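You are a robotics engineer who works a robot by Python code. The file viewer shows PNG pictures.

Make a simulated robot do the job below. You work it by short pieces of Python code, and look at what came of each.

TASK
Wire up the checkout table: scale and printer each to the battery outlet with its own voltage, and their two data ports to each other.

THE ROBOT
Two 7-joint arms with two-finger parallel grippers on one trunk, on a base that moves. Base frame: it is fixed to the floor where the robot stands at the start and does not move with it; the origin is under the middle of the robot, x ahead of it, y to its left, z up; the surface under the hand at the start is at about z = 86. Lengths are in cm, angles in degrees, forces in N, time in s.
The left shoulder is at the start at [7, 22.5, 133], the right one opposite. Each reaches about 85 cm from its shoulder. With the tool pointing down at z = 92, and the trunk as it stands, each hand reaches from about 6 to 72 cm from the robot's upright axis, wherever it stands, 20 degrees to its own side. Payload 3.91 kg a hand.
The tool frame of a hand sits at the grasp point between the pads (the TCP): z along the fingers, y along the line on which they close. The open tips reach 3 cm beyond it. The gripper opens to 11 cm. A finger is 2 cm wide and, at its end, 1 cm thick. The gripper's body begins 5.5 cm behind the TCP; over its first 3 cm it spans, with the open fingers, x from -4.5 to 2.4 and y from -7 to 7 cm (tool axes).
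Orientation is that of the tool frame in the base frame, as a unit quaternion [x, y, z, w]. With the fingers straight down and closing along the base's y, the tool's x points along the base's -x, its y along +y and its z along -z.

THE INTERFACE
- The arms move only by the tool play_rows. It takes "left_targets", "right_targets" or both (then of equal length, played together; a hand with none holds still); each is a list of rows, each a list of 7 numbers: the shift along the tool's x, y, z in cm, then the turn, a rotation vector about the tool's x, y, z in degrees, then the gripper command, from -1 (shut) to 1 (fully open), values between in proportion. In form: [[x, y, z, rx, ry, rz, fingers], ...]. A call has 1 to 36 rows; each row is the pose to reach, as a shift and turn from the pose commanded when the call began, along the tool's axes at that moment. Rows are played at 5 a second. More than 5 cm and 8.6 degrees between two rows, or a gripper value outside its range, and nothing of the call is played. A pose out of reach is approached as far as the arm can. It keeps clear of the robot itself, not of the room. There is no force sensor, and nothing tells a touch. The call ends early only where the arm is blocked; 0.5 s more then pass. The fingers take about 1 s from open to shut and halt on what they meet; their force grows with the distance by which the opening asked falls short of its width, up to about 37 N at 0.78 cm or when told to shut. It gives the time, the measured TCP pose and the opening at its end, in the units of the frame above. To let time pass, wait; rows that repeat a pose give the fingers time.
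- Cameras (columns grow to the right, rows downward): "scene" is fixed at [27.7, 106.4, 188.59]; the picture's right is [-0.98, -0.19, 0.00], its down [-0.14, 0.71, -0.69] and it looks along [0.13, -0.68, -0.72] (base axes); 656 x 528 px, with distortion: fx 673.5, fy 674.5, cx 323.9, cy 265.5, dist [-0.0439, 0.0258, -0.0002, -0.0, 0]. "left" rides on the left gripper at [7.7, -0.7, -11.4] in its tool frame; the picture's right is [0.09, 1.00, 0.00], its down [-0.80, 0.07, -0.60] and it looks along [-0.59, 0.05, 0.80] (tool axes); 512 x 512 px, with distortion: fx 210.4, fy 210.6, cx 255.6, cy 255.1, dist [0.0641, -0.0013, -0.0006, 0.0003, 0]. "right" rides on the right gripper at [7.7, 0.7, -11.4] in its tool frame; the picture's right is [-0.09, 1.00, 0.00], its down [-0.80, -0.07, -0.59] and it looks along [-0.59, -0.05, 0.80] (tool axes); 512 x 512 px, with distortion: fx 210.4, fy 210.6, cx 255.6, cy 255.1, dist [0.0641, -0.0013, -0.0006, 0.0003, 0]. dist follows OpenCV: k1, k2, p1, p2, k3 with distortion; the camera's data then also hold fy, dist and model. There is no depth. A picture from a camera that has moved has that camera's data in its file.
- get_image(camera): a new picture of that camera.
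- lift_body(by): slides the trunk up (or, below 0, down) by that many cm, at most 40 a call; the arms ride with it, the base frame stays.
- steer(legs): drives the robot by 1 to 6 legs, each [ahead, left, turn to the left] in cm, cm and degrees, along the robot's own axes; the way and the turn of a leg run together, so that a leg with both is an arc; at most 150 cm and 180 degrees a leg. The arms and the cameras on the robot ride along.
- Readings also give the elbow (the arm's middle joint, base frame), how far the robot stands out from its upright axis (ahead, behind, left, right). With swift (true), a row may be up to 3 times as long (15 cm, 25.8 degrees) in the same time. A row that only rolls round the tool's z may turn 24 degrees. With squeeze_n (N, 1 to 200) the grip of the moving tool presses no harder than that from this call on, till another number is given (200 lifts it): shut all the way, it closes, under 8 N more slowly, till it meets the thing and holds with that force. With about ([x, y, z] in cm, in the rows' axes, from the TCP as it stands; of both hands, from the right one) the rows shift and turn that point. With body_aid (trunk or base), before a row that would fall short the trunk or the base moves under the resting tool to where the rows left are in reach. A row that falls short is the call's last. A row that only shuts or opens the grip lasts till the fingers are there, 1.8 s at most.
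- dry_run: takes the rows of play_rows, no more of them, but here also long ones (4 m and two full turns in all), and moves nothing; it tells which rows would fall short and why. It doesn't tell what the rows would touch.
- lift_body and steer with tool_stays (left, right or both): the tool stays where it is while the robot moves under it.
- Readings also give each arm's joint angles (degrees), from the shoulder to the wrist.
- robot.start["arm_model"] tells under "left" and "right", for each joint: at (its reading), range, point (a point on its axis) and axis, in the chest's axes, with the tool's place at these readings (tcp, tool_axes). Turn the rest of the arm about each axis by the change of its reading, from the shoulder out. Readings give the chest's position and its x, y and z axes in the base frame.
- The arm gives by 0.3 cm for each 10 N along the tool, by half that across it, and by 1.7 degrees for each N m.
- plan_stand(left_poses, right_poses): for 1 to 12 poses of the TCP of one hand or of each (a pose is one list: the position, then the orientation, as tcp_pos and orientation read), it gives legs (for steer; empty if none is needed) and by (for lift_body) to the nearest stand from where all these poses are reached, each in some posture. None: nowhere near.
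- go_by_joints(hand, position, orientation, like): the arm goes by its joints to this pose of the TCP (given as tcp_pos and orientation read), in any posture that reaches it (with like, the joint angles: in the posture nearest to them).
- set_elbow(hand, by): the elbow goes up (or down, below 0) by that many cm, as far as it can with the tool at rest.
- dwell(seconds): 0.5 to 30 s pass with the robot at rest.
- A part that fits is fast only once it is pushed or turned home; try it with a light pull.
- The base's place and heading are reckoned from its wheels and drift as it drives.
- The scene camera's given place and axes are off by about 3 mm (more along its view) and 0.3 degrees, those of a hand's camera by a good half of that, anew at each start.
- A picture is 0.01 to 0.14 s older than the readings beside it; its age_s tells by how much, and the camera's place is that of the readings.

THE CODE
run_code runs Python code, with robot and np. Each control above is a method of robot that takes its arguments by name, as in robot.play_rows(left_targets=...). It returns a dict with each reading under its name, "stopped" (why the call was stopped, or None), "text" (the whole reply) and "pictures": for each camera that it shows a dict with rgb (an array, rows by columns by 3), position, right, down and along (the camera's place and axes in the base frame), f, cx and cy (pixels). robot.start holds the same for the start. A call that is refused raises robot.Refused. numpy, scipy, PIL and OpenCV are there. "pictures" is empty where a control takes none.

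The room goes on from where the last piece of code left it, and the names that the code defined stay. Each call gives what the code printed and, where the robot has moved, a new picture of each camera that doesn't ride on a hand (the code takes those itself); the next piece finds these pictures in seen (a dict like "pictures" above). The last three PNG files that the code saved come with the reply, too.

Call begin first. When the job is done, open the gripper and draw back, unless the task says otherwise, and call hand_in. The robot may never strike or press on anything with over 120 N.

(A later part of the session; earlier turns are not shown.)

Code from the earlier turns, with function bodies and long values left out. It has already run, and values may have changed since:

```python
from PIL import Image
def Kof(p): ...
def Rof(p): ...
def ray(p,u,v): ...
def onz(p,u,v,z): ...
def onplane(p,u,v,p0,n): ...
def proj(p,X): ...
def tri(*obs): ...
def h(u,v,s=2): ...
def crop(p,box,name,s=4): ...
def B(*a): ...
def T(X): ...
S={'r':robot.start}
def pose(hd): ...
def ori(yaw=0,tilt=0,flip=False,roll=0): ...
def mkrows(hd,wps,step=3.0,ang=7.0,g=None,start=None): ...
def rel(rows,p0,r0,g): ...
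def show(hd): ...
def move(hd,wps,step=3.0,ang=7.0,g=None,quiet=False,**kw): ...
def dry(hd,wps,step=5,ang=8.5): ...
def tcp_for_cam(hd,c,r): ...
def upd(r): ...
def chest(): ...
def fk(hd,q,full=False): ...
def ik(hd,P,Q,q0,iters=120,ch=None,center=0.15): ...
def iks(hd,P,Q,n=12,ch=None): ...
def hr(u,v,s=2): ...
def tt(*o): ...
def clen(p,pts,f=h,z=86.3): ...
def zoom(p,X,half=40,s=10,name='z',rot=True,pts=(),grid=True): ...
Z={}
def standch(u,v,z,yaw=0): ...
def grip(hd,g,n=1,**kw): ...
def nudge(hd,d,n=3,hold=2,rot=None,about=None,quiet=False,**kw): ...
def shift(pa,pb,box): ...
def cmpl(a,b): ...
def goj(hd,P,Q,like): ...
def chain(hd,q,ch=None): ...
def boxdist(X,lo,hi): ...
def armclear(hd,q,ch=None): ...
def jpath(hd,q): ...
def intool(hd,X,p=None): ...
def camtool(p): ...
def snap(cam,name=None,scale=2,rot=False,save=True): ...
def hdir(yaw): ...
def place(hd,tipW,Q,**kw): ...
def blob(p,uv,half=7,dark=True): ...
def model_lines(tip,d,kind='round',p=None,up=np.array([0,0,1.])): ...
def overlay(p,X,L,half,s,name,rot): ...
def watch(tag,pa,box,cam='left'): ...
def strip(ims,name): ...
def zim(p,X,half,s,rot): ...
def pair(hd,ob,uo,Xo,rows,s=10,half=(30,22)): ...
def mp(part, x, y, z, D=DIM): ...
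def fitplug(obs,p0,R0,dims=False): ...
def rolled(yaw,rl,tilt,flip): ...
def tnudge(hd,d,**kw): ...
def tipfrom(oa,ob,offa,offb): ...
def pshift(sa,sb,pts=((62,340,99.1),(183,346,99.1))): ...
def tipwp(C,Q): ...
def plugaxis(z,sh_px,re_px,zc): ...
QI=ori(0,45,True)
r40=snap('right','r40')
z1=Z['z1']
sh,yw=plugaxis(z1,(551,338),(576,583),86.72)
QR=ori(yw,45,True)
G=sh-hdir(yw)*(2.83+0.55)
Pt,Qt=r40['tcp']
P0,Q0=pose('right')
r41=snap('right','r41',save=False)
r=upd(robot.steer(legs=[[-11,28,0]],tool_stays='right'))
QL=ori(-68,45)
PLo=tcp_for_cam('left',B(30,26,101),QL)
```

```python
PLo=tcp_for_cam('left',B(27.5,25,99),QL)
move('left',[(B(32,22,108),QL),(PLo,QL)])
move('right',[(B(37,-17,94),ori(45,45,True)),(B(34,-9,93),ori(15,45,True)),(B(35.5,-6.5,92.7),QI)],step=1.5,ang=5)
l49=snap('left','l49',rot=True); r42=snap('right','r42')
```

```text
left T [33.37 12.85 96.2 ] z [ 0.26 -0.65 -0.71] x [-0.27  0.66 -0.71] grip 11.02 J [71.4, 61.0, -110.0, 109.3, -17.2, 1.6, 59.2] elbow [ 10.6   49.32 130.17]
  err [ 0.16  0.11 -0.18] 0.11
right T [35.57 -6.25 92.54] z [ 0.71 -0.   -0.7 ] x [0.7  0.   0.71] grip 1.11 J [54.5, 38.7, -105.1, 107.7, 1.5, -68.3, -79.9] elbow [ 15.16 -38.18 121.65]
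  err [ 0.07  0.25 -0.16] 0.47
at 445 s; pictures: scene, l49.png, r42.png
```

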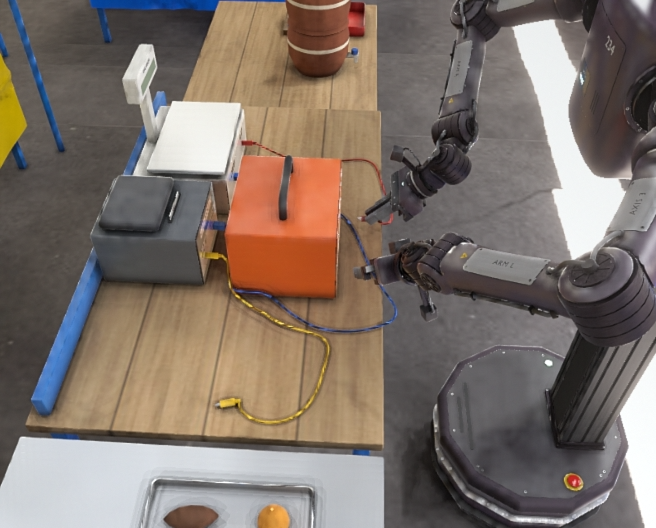

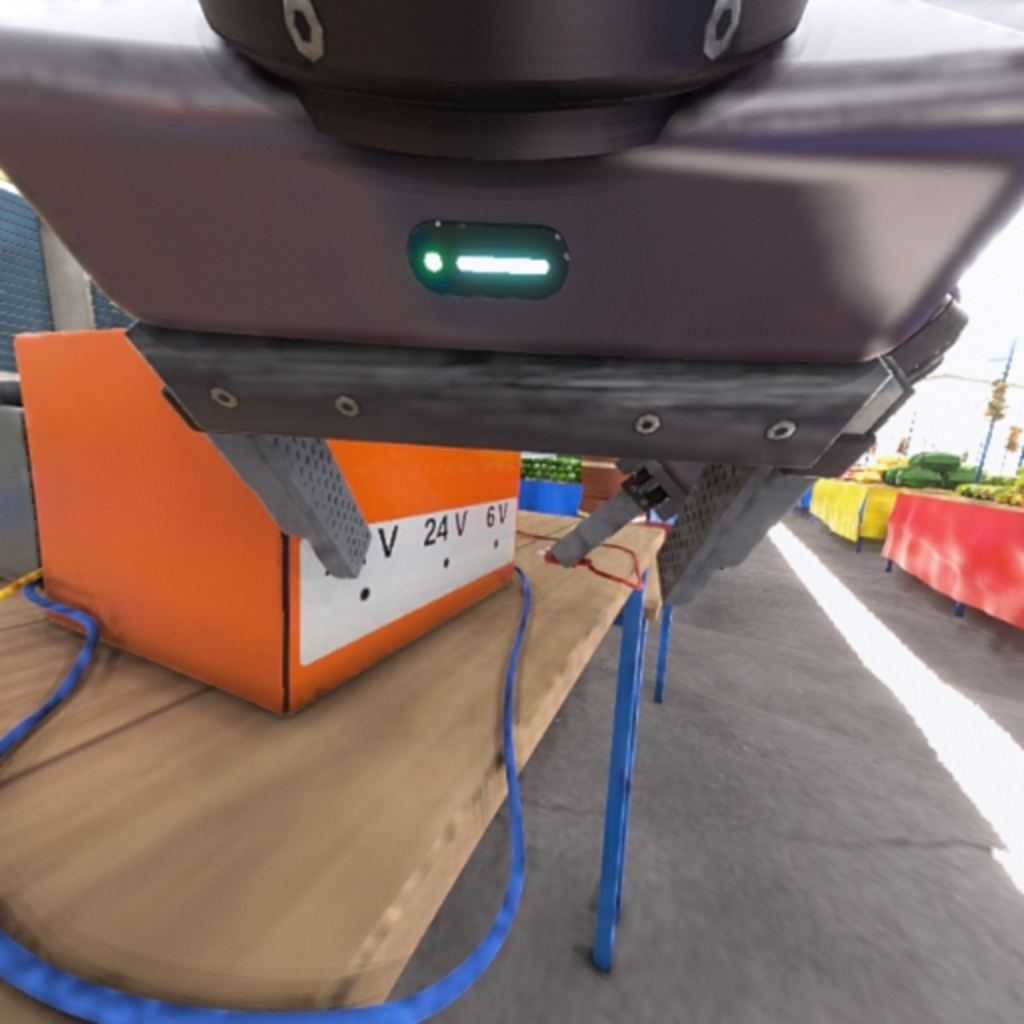

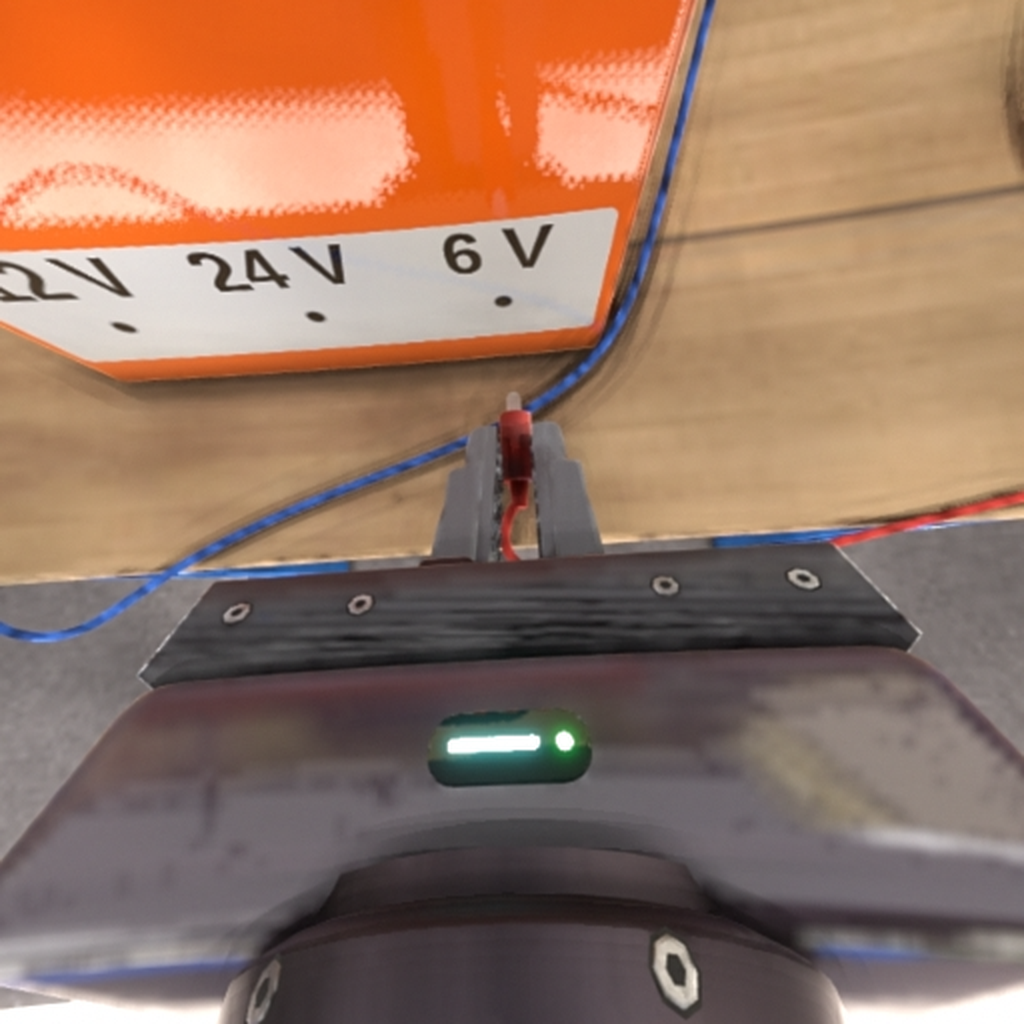

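```python
sr=blob(r42,h(503,300),(7,5)); sl=blob(l49,hr(496,544),(4,4))
SOCK,e=tri(sr,sl); tipX,e2=tri((r42,*h(513,392)),(l49,*hr(536,553))); dl=T(SOCK-tipX); print(T(SOCK),e,T(tipX),e2,'delta',dl)
a=T(onz(r42,*h(513,392),tipX[2])); b=T(onz(r42,*h(518,480),tipX[2])); py=np.degrees(np.arctan2(a[1]-b[1],a[0]-b[0]))
a=T(onz(r42,*h(128,381),86.1)); b=T(onz(r42,*h(590,348),86.1)); fy=np.degrees(np.arctan2(b[0]-a[0],a[1]-b[1])); print(py,fy,a,b)
nudge('right',dl-[1.5,0,0],rot=[0,0,np.clip(fy-py,-2,2)],about=tipX,n=3,hold=3)
l50=snap('left','l50',save=False); r43=snap('right','r43',save=False)
zoom(r43,(257,207),(40,40),11,'z1',rot=False); zoom(l50,SOCK-hdir(0)*2.0,(26,18),19,'z2')
```

```text
[43.68 -6.29 90.69] [0.16 0.16] [40.   -6.45 90.47] [0.14 0.14] delta [3.68 0.16 0.23]
-0.5217241831396462 -0.1756197339065683 [43.83 12.91 86.1 ] [ 43.76 -10.34  86.1 ]
nudge right [2.18 0.16 0.23] moved [ 2.17 -0.03  0.24] now [37.74 -6.28 92.78] z [ 0.71 -0.   -0.7 ] grip 1.11
at 446 s; pictures: scene, z1.png, z2.png
```

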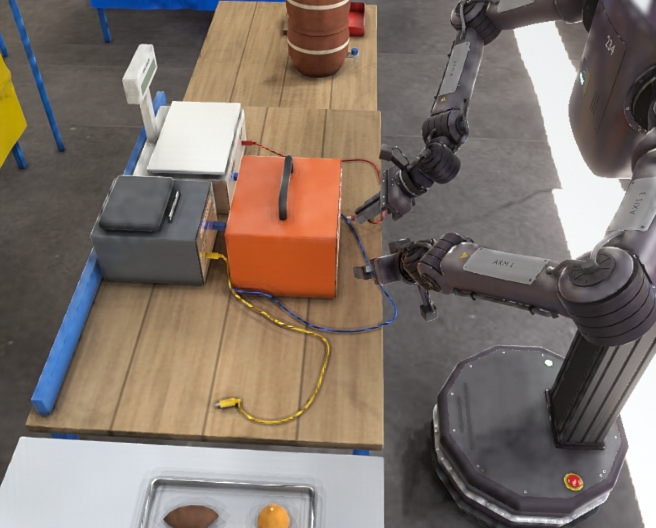

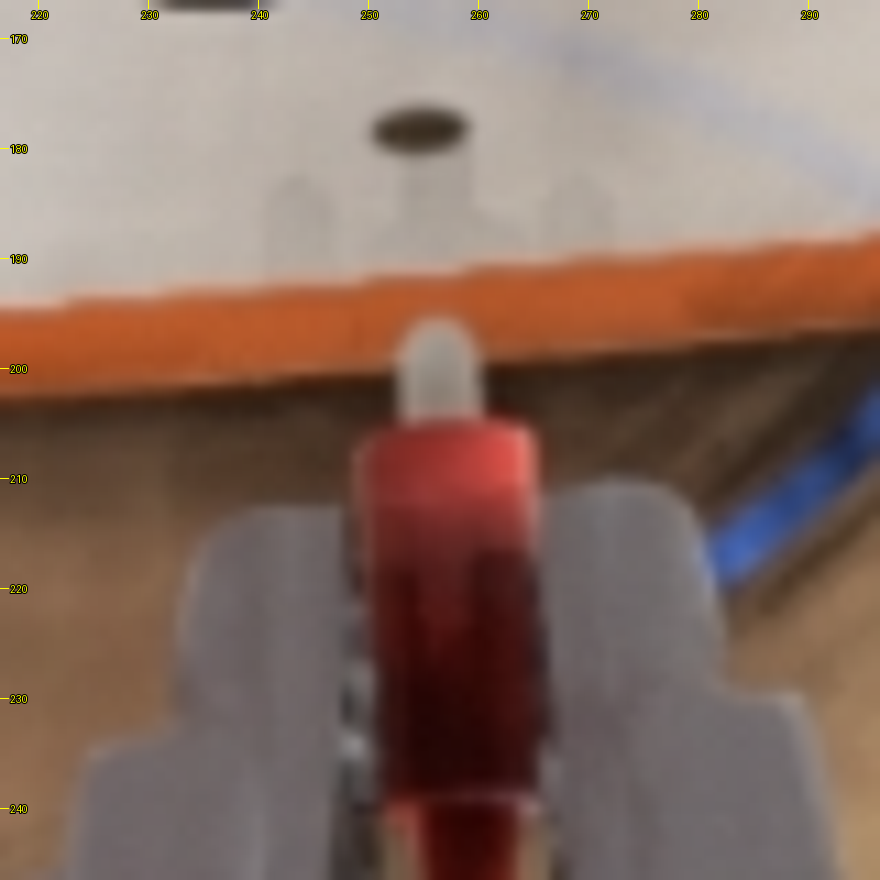

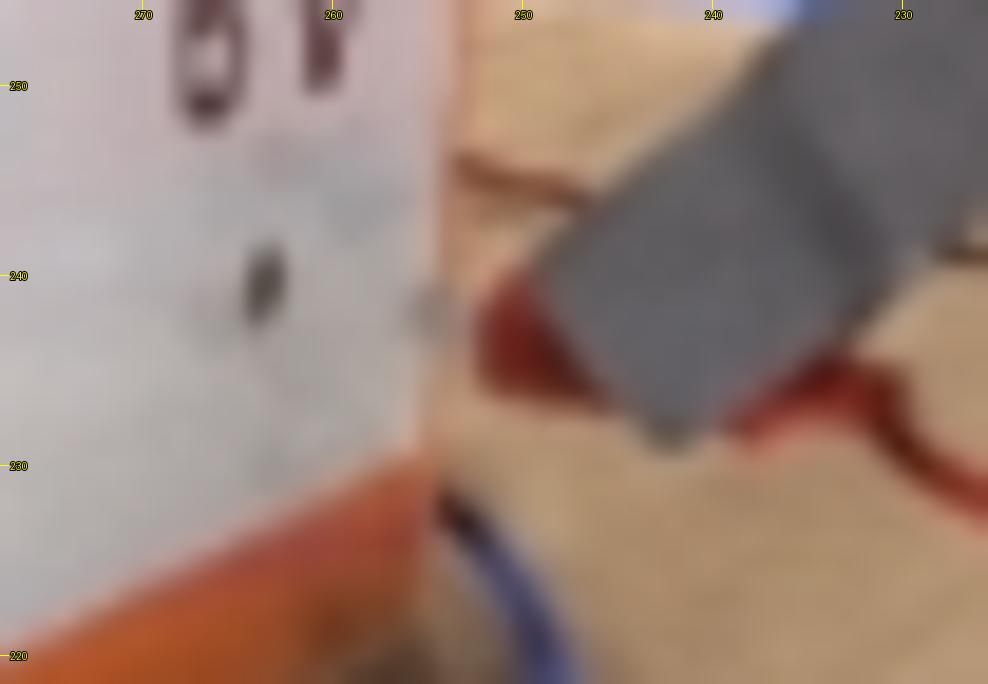

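```python
z1,z2=Z['z1'],Z['z2']
sr=blob(r43,z1(420,130)[1:],(7,5)); sl=blob(l50,z2(265,285)[1:],(3,4))
SOCK,e=tri(sr,sl); tipX,e2=tri(z1(438,317),z2(400,314)); dl=T(SOCK-tipX); print(T(SOCK),e,T(tipX),e2,'delta',dl)
overlay(l50,tipX,model_lines(tipX,hdir(0),p=l50),(26,18),18,'z3',True)
nudge('right',dl-[0.45,0,0],n=3,hold=3)
l51=snap('left','l51',save=False); r44=snap('right','r44',save=False)
zoom(r44,(256,200),(24,20),18,'z1',rot=False); zoom(l51,SOCK-hdir(0)*1.0,(18,14),24,'z2')
```

```text
[43.7  -6.36 90.69] [0.15 0.15] [42.34 -6.4  90.65] [0.17 0.17] delta [1.36 0.03 0.04]
nudge right [0.91 0.03 0.04] moved [0.81 0.06 0.07] now [38.55 -6.22 92.85] z [ 0.71 -0.   -0.7 ] grip 1.11
at 447 s; pictures: scene, z3.png, z1.png, z2.png
```

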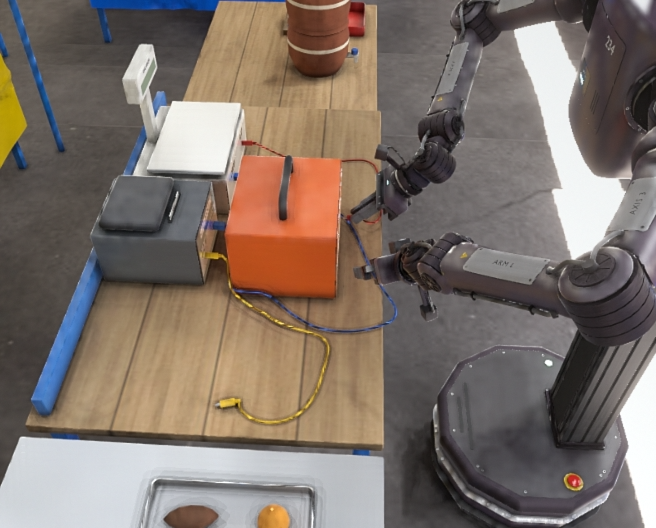

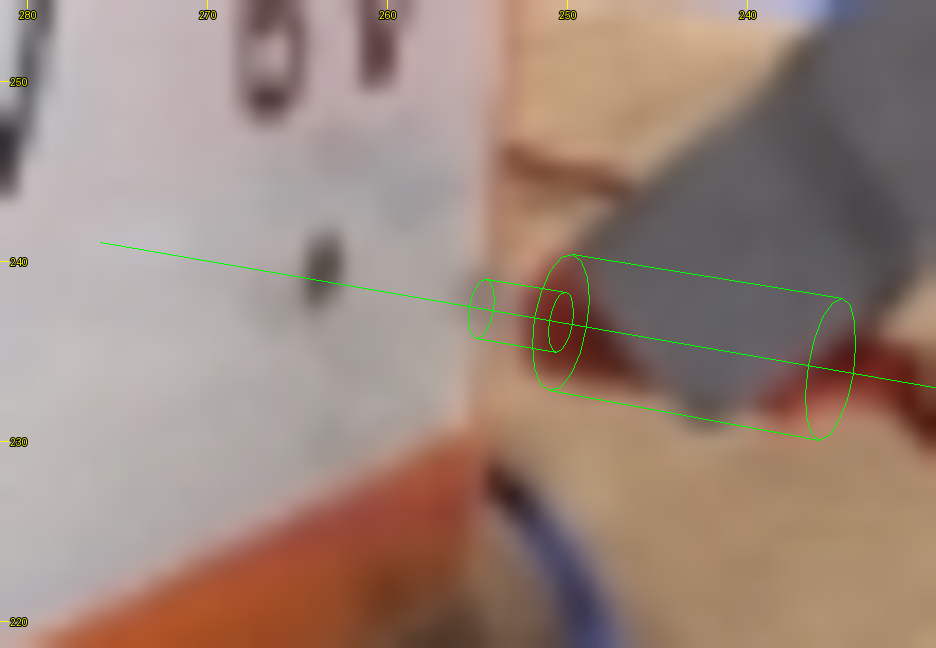

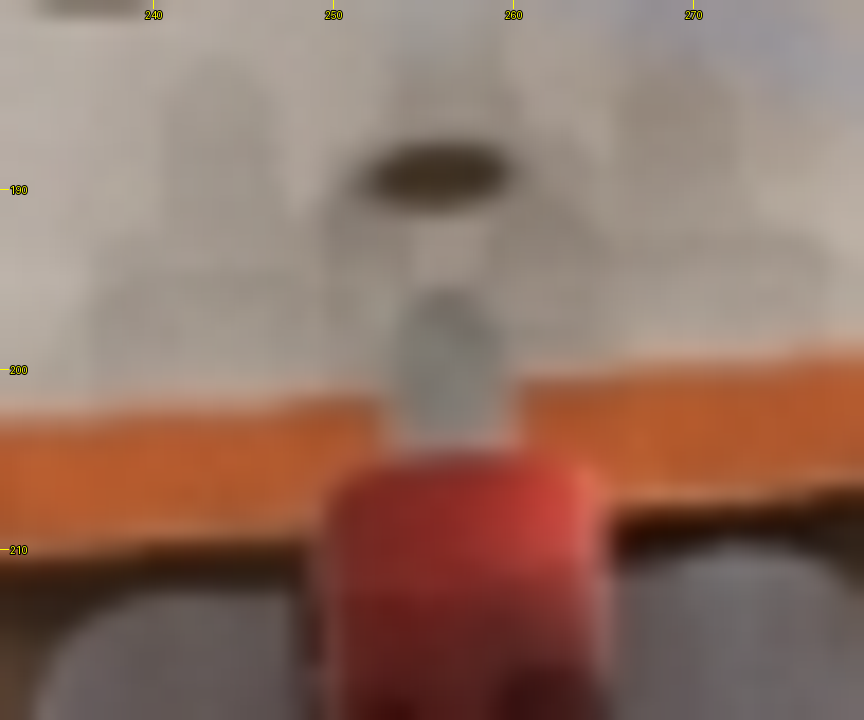

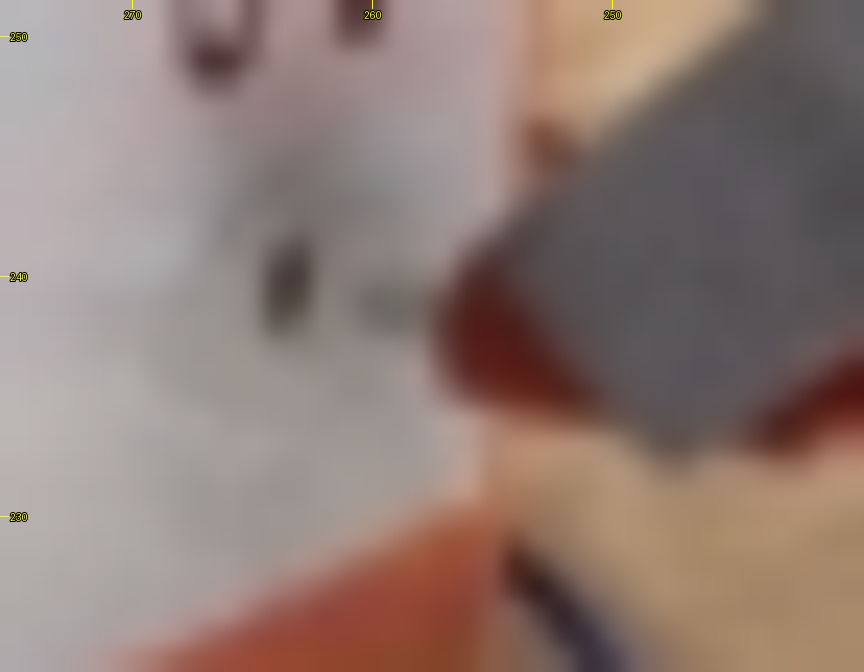

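```python
rows=[]; BX=(280,200,325,262)
for i,d in enumerate([0.9,0.6,0.55]):
    nudge('right',[d,0,0],n=4,hold=3); a,b=pair('right','left',(256,203),(258,239),rows); sh_=shift(l51,b,BX); print(sh_,S['r']['chest axes'][2])
Image.fromarray(np.vstack(rows)).save('z1.png')
```

```text
nudge right [ 0.9 -0.   0. ] moved [ 0.84  0.03 -0.09] now [39.39 -6.19 92.76] z [ 0.7  -0.   -0.71] grip 1.11
(array([ 0.18, -0.06]), 0.998) [0.003, 0.0009, 1.0]
nudge right [0.6 0.  0. ] moved [ 0.21 -0.02  0.04] now [39.6  -6.21 92.8 ] z [ 0.7  -0.   -0.71] grip 1.11
(array([ 0.52, -0.2 ]), 0.996) [0.0019, 0.0007, 1.0]
nudge right [0.55 0.   0.  ] moved [0.55 0.04 0.04] now [40.15 -6.17 92.84] z [ 0.7  -0.   -0.71] grip 1.11
(array([ 0.57, -0.42]), 0.987) [0.0018, 0.0006, 1.0]
at 452 s; pictures: scene, z1.png
```

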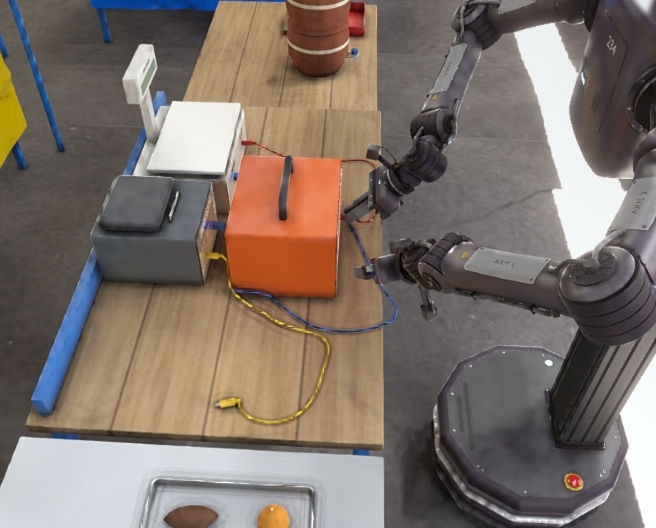

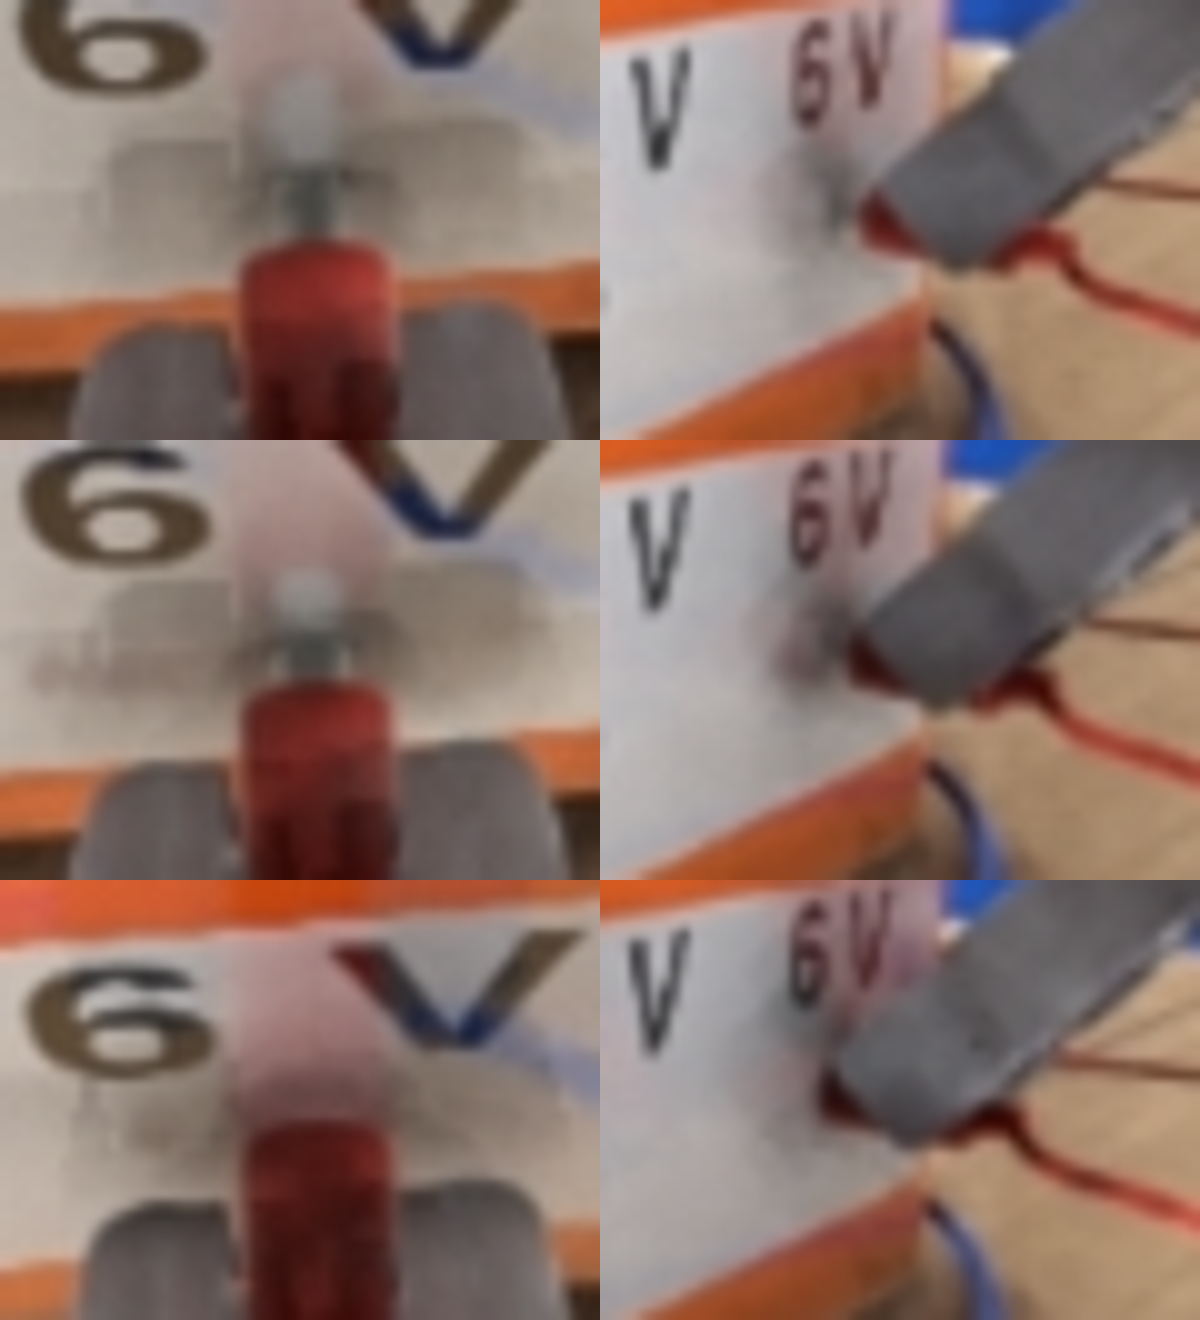

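```python
import inspect
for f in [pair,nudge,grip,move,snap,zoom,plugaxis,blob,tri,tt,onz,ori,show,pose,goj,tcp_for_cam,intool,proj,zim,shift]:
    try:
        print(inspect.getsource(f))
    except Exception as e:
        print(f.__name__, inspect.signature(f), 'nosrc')
show()
pr=snap('right','r',rot=False,save=True)
pl=snap('left','l',rot=False,save=True)
```

```text
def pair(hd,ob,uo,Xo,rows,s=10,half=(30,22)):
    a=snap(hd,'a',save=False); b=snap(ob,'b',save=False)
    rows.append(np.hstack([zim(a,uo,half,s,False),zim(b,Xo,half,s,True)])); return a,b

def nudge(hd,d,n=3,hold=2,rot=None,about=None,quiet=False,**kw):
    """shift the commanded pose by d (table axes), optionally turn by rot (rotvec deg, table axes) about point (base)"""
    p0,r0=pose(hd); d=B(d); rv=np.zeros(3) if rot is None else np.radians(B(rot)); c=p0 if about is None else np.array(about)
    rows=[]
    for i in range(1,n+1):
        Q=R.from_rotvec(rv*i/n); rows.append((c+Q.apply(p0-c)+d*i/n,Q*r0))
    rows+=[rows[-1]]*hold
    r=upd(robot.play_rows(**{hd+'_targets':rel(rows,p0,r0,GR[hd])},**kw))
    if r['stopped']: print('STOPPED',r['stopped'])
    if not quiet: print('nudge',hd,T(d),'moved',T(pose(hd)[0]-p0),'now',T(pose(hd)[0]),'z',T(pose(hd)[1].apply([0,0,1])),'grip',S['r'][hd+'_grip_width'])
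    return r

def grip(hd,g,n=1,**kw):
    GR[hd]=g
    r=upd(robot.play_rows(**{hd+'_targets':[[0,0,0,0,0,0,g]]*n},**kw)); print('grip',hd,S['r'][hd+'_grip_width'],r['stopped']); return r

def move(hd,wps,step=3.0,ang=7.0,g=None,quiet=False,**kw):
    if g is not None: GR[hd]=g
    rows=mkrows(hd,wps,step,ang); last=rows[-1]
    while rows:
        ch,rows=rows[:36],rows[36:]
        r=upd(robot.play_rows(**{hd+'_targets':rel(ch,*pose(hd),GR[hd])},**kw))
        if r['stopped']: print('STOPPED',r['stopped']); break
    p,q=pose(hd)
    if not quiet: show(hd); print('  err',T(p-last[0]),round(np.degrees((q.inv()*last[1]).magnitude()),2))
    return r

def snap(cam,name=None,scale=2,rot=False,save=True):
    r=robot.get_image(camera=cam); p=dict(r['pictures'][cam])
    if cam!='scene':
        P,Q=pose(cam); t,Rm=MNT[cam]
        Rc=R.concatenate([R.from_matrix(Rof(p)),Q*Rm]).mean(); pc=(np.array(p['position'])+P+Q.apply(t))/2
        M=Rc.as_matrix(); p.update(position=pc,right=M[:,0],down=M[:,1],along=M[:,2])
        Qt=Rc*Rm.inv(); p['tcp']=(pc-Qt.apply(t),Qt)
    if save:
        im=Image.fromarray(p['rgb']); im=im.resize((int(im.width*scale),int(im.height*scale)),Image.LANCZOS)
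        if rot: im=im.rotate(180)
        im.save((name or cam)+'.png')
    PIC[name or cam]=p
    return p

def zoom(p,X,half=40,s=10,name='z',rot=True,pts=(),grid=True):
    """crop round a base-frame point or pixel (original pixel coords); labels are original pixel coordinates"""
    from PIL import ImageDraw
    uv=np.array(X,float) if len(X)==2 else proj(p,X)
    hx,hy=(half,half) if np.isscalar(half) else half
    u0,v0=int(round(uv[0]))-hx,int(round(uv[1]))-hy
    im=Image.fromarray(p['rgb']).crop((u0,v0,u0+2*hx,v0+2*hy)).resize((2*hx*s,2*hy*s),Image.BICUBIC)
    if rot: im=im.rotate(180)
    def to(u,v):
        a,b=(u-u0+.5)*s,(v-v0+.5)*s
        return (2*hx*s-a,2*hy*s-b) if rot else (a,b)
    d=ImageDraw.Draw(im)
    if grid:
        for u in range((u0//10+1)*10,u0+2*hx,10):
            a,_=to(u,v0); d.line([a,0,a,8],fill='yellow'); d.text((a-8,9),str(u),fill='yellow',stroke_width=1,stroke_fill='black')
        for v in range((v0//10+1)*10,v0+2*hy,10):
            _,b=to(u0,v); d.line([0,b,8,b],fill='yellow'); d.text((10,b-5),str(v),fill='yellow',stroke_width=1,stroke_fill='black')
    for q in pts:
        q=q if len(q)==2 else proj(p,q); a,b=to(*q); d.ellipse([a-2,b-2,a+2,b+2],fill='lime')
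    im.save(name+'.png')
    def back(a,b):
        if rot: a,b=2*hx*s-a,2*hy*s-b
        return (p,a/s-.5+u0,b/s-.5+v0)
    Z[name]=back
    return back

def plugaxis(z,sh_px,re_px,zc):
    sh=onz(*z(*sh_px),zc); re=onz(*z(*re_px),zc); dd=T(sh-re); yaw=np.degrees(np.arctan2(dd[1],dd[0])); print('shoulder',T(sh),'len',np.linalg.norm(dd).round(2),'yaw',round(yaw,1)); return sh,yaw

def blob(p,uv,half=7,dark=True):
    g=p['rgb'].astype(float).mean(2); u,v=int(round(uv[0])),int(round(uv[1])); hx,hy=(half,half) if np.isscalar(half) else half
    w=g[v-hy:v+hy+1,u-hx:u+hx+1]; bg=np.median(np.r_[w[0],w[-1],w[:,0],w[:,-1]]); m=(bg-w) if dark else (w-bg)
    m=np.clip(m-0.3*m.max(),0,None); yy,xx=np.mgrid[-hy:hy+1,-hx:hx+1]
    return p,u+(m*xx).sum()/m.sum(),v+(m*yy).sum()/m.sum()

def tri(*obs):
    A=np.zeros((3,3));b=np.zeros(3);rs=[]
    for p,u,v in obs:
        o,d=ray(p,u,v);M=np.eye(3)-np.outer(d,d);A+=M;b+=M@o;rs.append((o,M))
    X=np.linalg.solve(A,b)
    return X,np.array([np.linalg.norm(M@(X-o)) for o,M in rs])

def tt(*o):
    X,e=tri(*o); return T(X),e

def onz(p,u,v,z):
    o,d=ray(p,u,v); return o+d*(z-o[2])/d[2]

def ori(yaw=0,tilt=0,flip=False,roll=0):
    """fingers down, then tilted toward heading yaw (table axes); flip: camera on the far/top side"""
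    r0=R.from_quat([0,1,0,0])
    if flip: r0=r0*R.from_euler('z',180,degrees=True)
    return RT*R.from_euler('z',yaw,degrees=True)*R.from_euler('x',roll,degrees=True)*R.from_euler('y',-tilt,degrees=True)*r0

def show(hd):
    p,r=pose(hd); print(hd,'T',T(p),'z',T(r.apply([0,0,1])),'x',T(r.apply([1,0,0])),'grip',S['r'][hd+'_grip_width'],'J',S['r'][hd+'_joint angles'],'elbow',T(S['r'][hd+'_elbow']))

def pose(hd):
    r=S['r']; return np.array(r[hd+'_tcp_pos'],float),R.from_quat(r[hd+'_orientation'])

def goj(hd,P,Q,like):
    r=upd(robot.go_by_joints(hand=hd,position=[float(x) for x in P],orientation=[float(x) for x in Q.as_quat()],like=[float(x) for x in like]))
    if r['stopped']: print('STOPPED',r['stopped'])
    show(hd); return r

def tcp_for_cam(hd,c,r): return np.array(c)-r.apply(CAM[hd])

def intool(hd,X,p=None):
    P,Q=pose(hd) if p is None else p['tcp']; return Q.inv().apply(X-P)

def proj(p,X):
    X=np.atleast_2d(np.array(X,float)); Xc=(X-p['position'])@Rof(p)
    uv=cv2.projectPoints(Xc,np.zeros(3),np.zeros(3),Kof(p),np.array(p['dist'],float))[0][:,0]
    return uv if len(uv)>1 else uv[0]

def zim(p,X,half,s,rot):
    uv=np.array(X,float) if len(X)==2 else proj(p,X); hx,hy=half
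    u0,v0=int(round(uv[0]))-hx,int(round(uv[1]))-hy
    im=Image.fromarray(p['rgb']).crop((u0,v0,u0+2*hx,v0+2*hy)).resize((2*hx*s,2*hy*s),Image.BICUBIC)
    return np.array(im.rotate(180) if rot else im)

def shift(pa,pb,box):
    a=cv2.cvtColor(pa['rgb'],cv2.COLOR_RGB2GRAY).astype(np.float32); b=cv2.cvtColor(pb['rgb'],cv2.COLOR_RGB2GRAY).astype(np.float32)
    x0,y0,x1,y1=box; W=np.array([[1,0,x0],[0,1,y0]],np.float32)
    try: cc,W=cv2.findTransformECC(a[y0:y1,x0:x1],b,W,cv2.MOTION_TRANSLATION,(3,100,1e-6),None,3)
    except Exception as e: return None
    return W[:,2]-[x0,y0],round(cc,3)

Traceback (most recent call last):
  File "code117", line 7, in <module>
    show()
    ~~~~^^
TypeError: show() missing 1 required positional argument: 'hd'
at 452 s; pictures: none, as the robot has not moved
```

```python
show('right');show('left')
rows=[]
a0,b0=pair('right','left',(256,203),(258,239),rows)
nudge('right',[0.4,0,0])
a1,b1=pair('right','left',(256,203),(258,239),rows)
nudge('right',[-0.85,0,0])
a2,b2=pair('right','left',(256,203),(258,239),rows)
grip('right',-1,2,squeeze_n=3)
nudge('right',[-0.7,0,0])
a3,b3=pair('right','left',(256,203),(258,239),rows)
Image.fromarray(np.vstack(rows)).save('rows.png')
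```

```text
right T [40.15 -6.17 92.84] z [ 0.7  -0.   -0.71] x [0.71 0.01 0.7 ] grip 1.11 J [51.1, 36.6, -93.8, 100.5, -9.4, -63.4, -79.0] elbow [ 15.07 -37.32 120.39]
left T [33.36 12.89 96.24] z [ 0.27 -0.66 -0.71] x [-0.26  0.65 -0.71] grip 11.02 J [71.2, 60.6, -110.1, 108.6, -17.0, 1.8, 59.2] elbow [ 10.78  49.17 130.35]
nudge right [0.4 0.  0. ] moved [ 0.01 -0.    0.01] now [40.16 -6.17 92.85] z [ 0.7  -0.   -0.71] grip 1.11
nudge right [-0.85  0.    0.  ] moved [-0.03 -0.01 -0.05] now [40.12 -6.18 92.8 ] z [ 0.71 -0.   -0.71] grip 1.11
grip right 1.15 None
nudge right [-0.7  0.   0. ] moved [-0.51  0.09  0.13] now [39.61 -6.12 92.92] z [ 0.71 -0.   -0.7 ] grip 1.19
at 456 s; pictures: scene, rows.png
```

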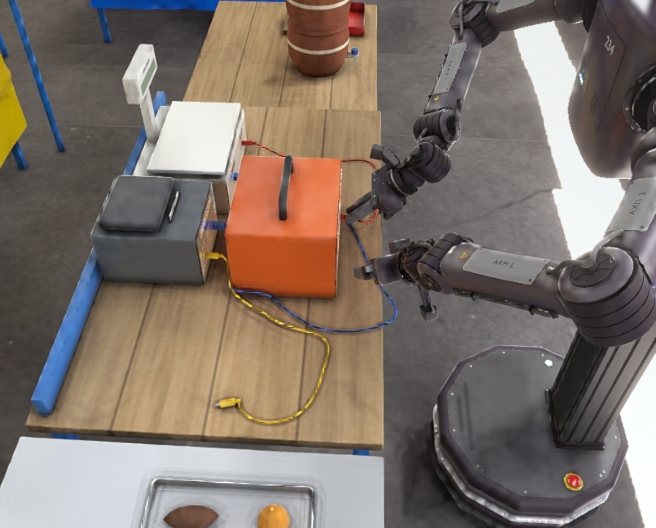

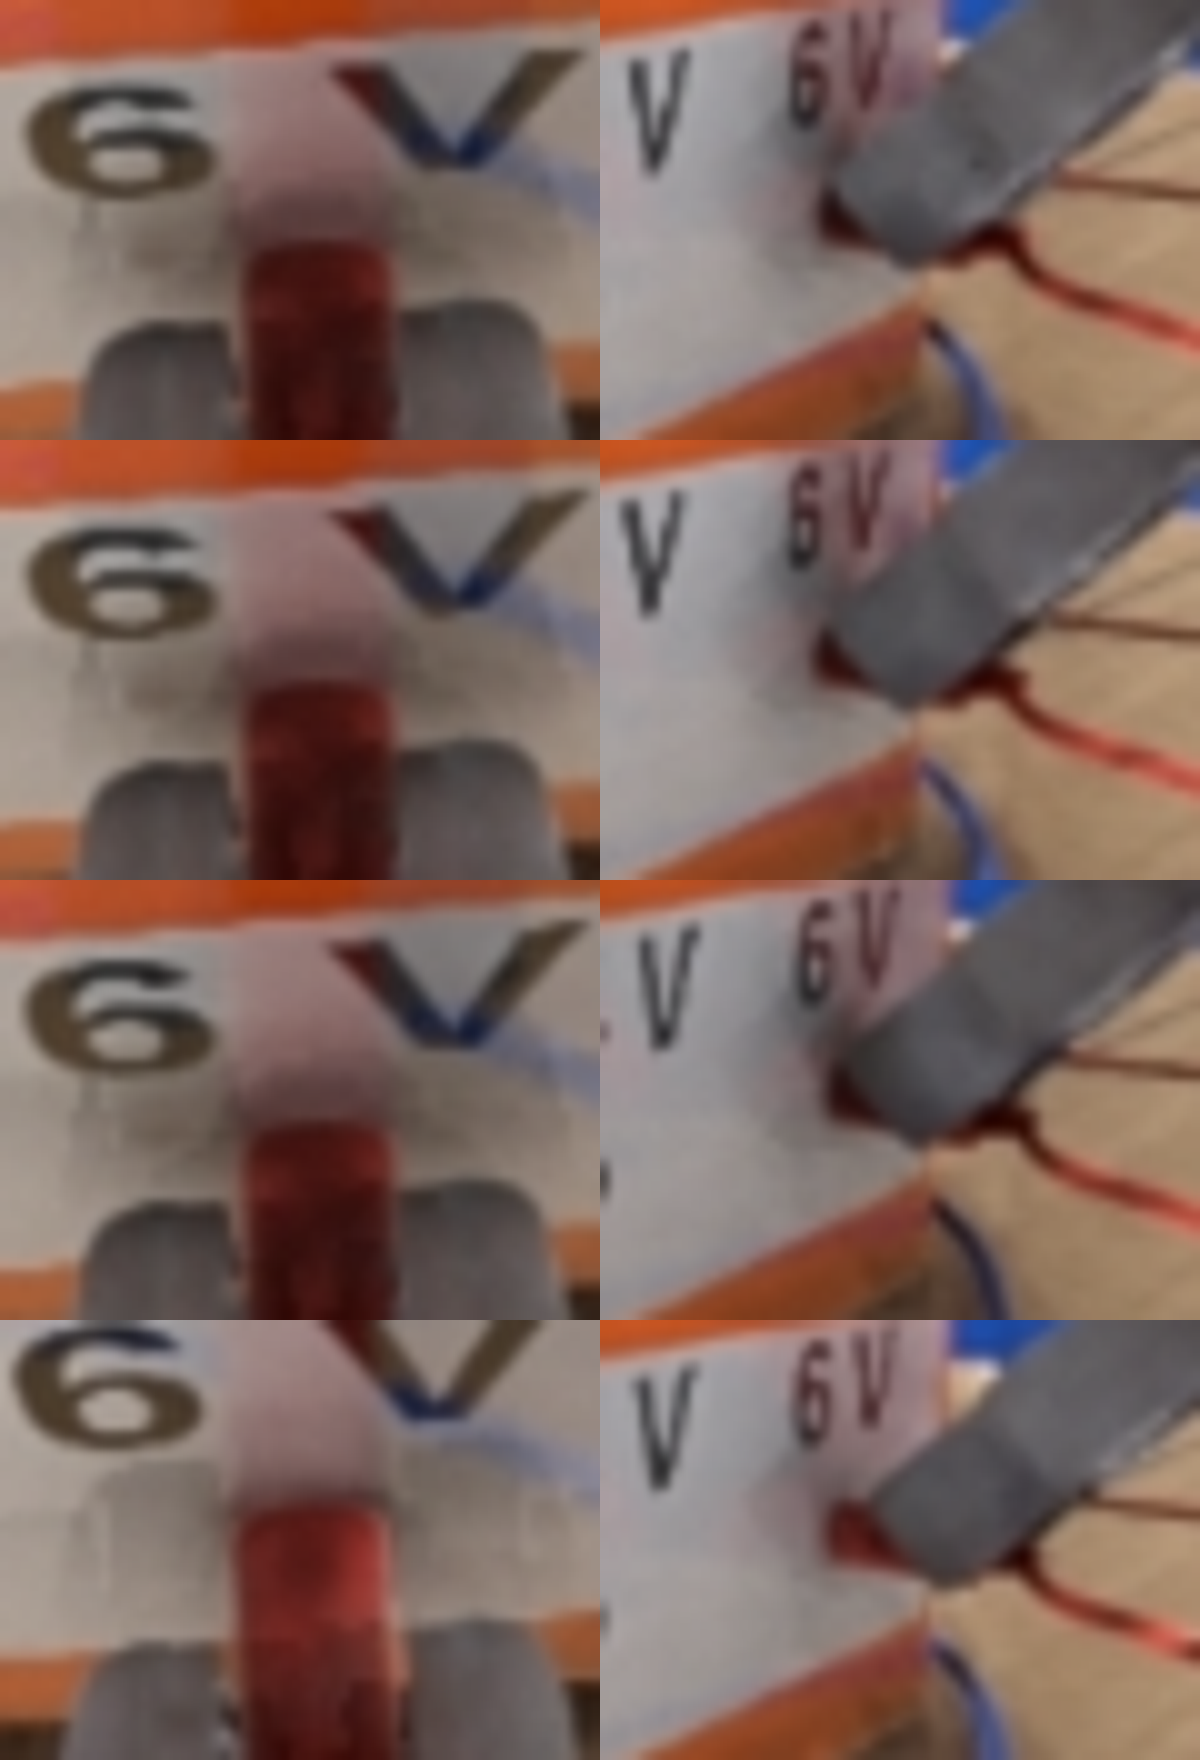

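```python
grip('right',-0.4,2,squeeze_n=200)
nudge('right',[-1.5,0,5])
pr=snap('right','r',rot=False)
pl=snap('left','l',rot=True)
zoom(pl,(258,239),(50,40),8,'z1')
```

```text
grip right 3.3 None
nudge right [-1.5  0.   5. ] moved [-1.59 -0.09  4.98] now [37.91 -6.19 97.78] z [ 0.7  -0.   -0.71] grip 3.3
at 459 s; pictures: scene, r.png, l.png, z1.png
```

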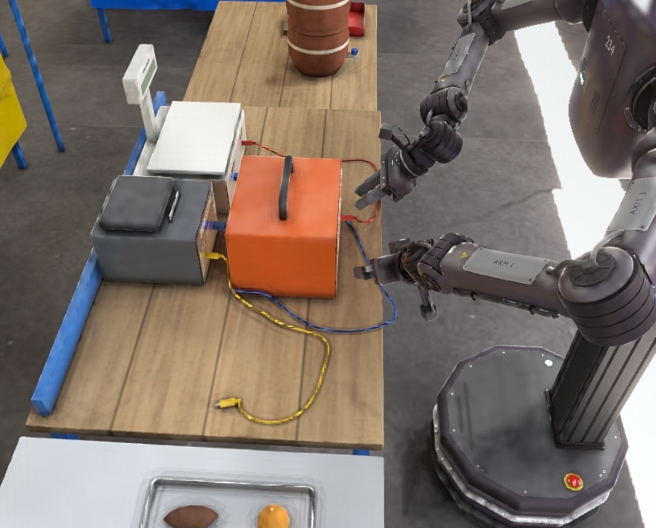

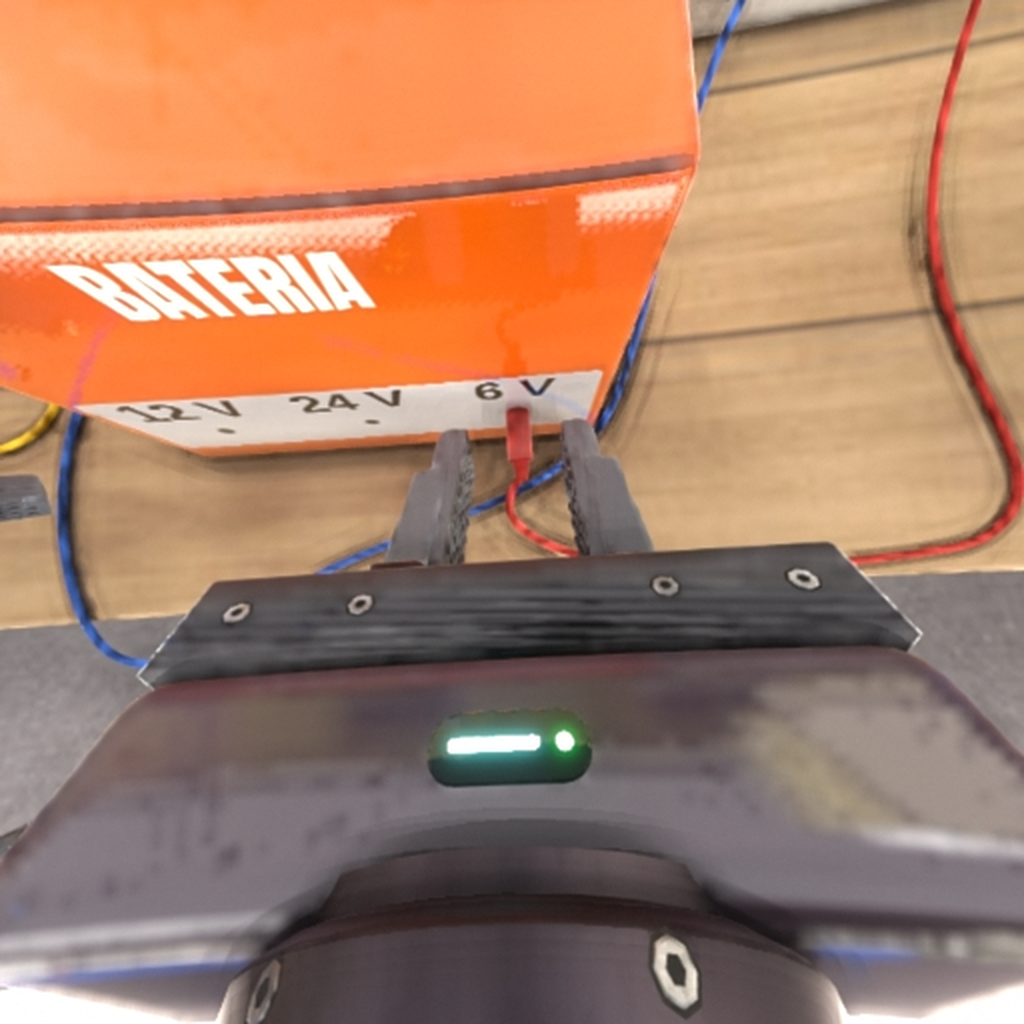

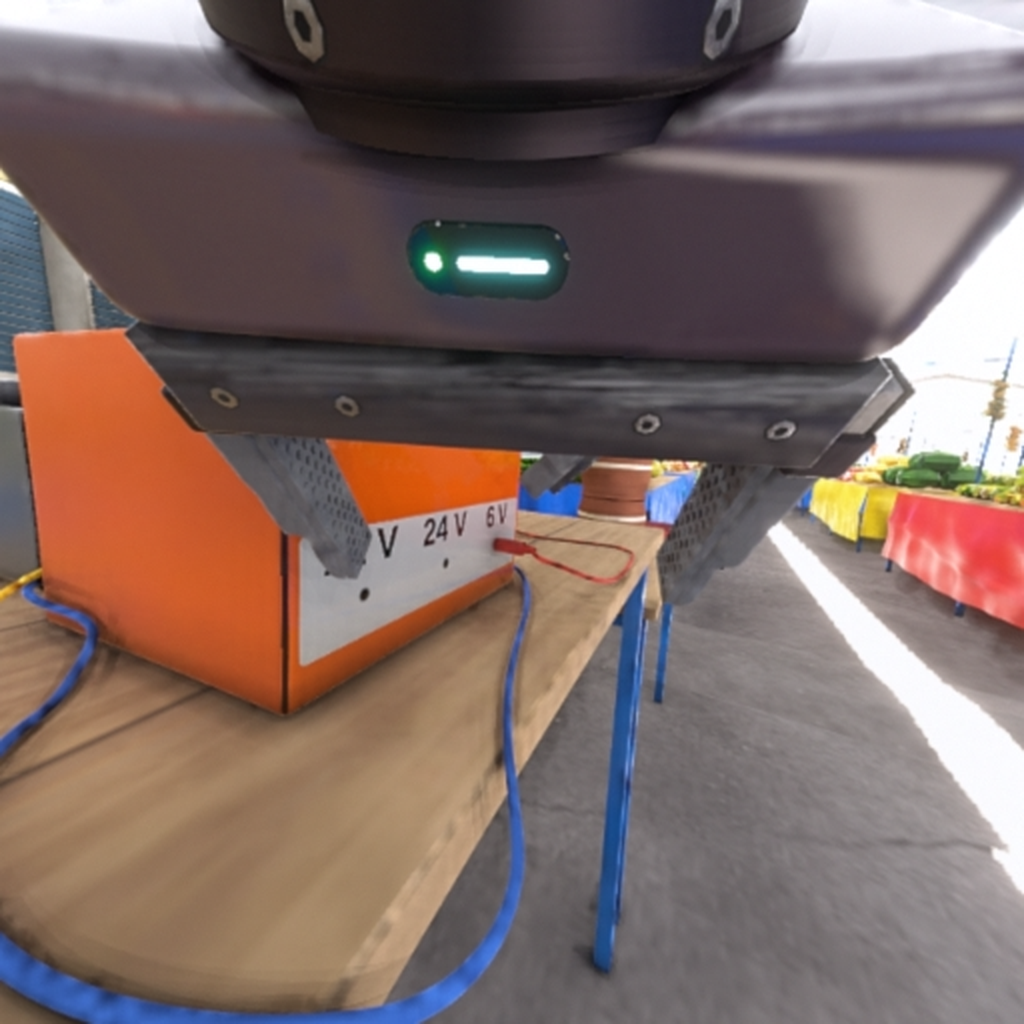

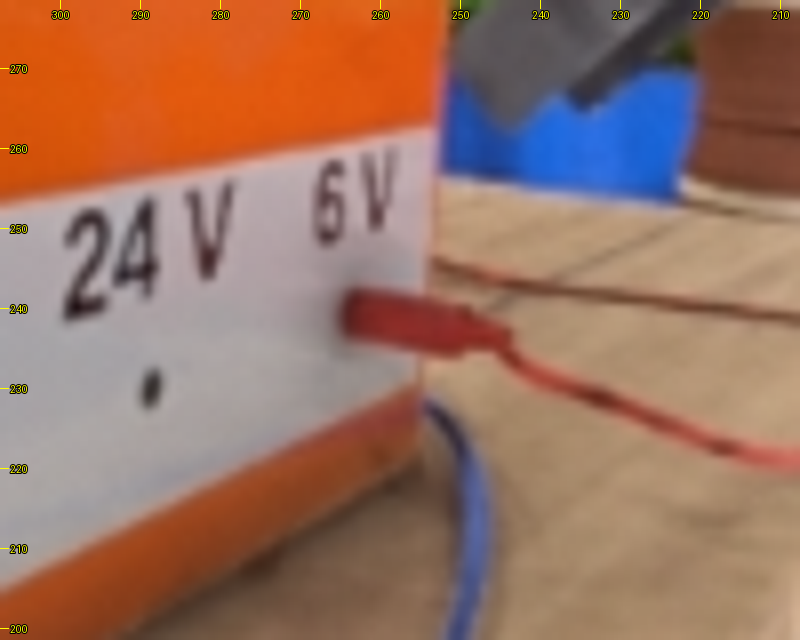

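```python
move('right',[(B([35,-8,112]),ori(0,45,True))])
move('left',[(B([30,16,104]),ori(-68,45)),(B([30,24,116]),ori(-68,45))])
s=snap('scene','s',save=False)
zoom(s,(232,404),(40,25),12,'z1',rot=False)
for uv in [(215,404),(220,404),(238,402),(243,412),(268,421),(300,411),(322,380),(328,345),(310,332),(270,318),(240,298),(230,283),(227,260),(396,312),(385,323),(350,330),(310,325),(270,297),(240,291),(385,290)]:
    print(uv,T(onz(s,*uv,86.5)))
```

```text
right T [ 34.89  -8.07 112.07] z [ 0.71  0.01 -0.7 ] x [0.7  0.   0.71] grip 3.3 J [7.8, 16.3, -21.9, 131.2, -54.9, -91.1, -98.1] elbow [  1.25 -28.66 107.69]
  err [-0.11 -0.07  0.07] 0.42
left T [ 30.07  24.05 116.11] z [ 0.27 -0.66 -0.71] x [-0.27  0.66 -0.71] grip 11.02 J [89.8, 92.5, -91.7, 127.7, -48.6, 21.5, 64.6] elbow [ -3.64  53.77 136.15]
  err [0.07 0.05 0.11] 0.07
(215, 404) [64.22 38.99 86.5 ]
(220, 404) [63.34 38.94 86.5 ]
(238, 402) [60.24 38.35 86.5 ]
(243, 412) [59.08 40.31 86.5 ]
(268, 421) [54.54 41.84 86.5 ]
(300, 411) [49.2  39.55 86.5 ]
(322, 380) [45.74 32.92 86.5 ]
(328, 345) [45.05 25.02 86.5 ]
(310, 332) [48.65 22.11 86.5 ]
(270, 318) [56.69 19.1  86.5 ]
(240, 298) [63.27 14.3  86.5 ]
(230, 283) [65.88 10.39 86.5 ]
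(227, 260) [67.51  3.91 86.5 ]
(396, 312) [32.1  16.24 86.5 ]
(385, 323) [34.28 19.12 86.5 ]
(350, 330) [41.01 21.21 86.5 ]
(310, 325) [48.77 20.41 86.5 ]
(270, 297) [57.28 13.71 86.5 ]
(240, 291) [63.53 12.44 86.5 ]
(385, 290) [34.22 10.56 86.5 ]
at 463 s; pictures: scene, z1.png
```

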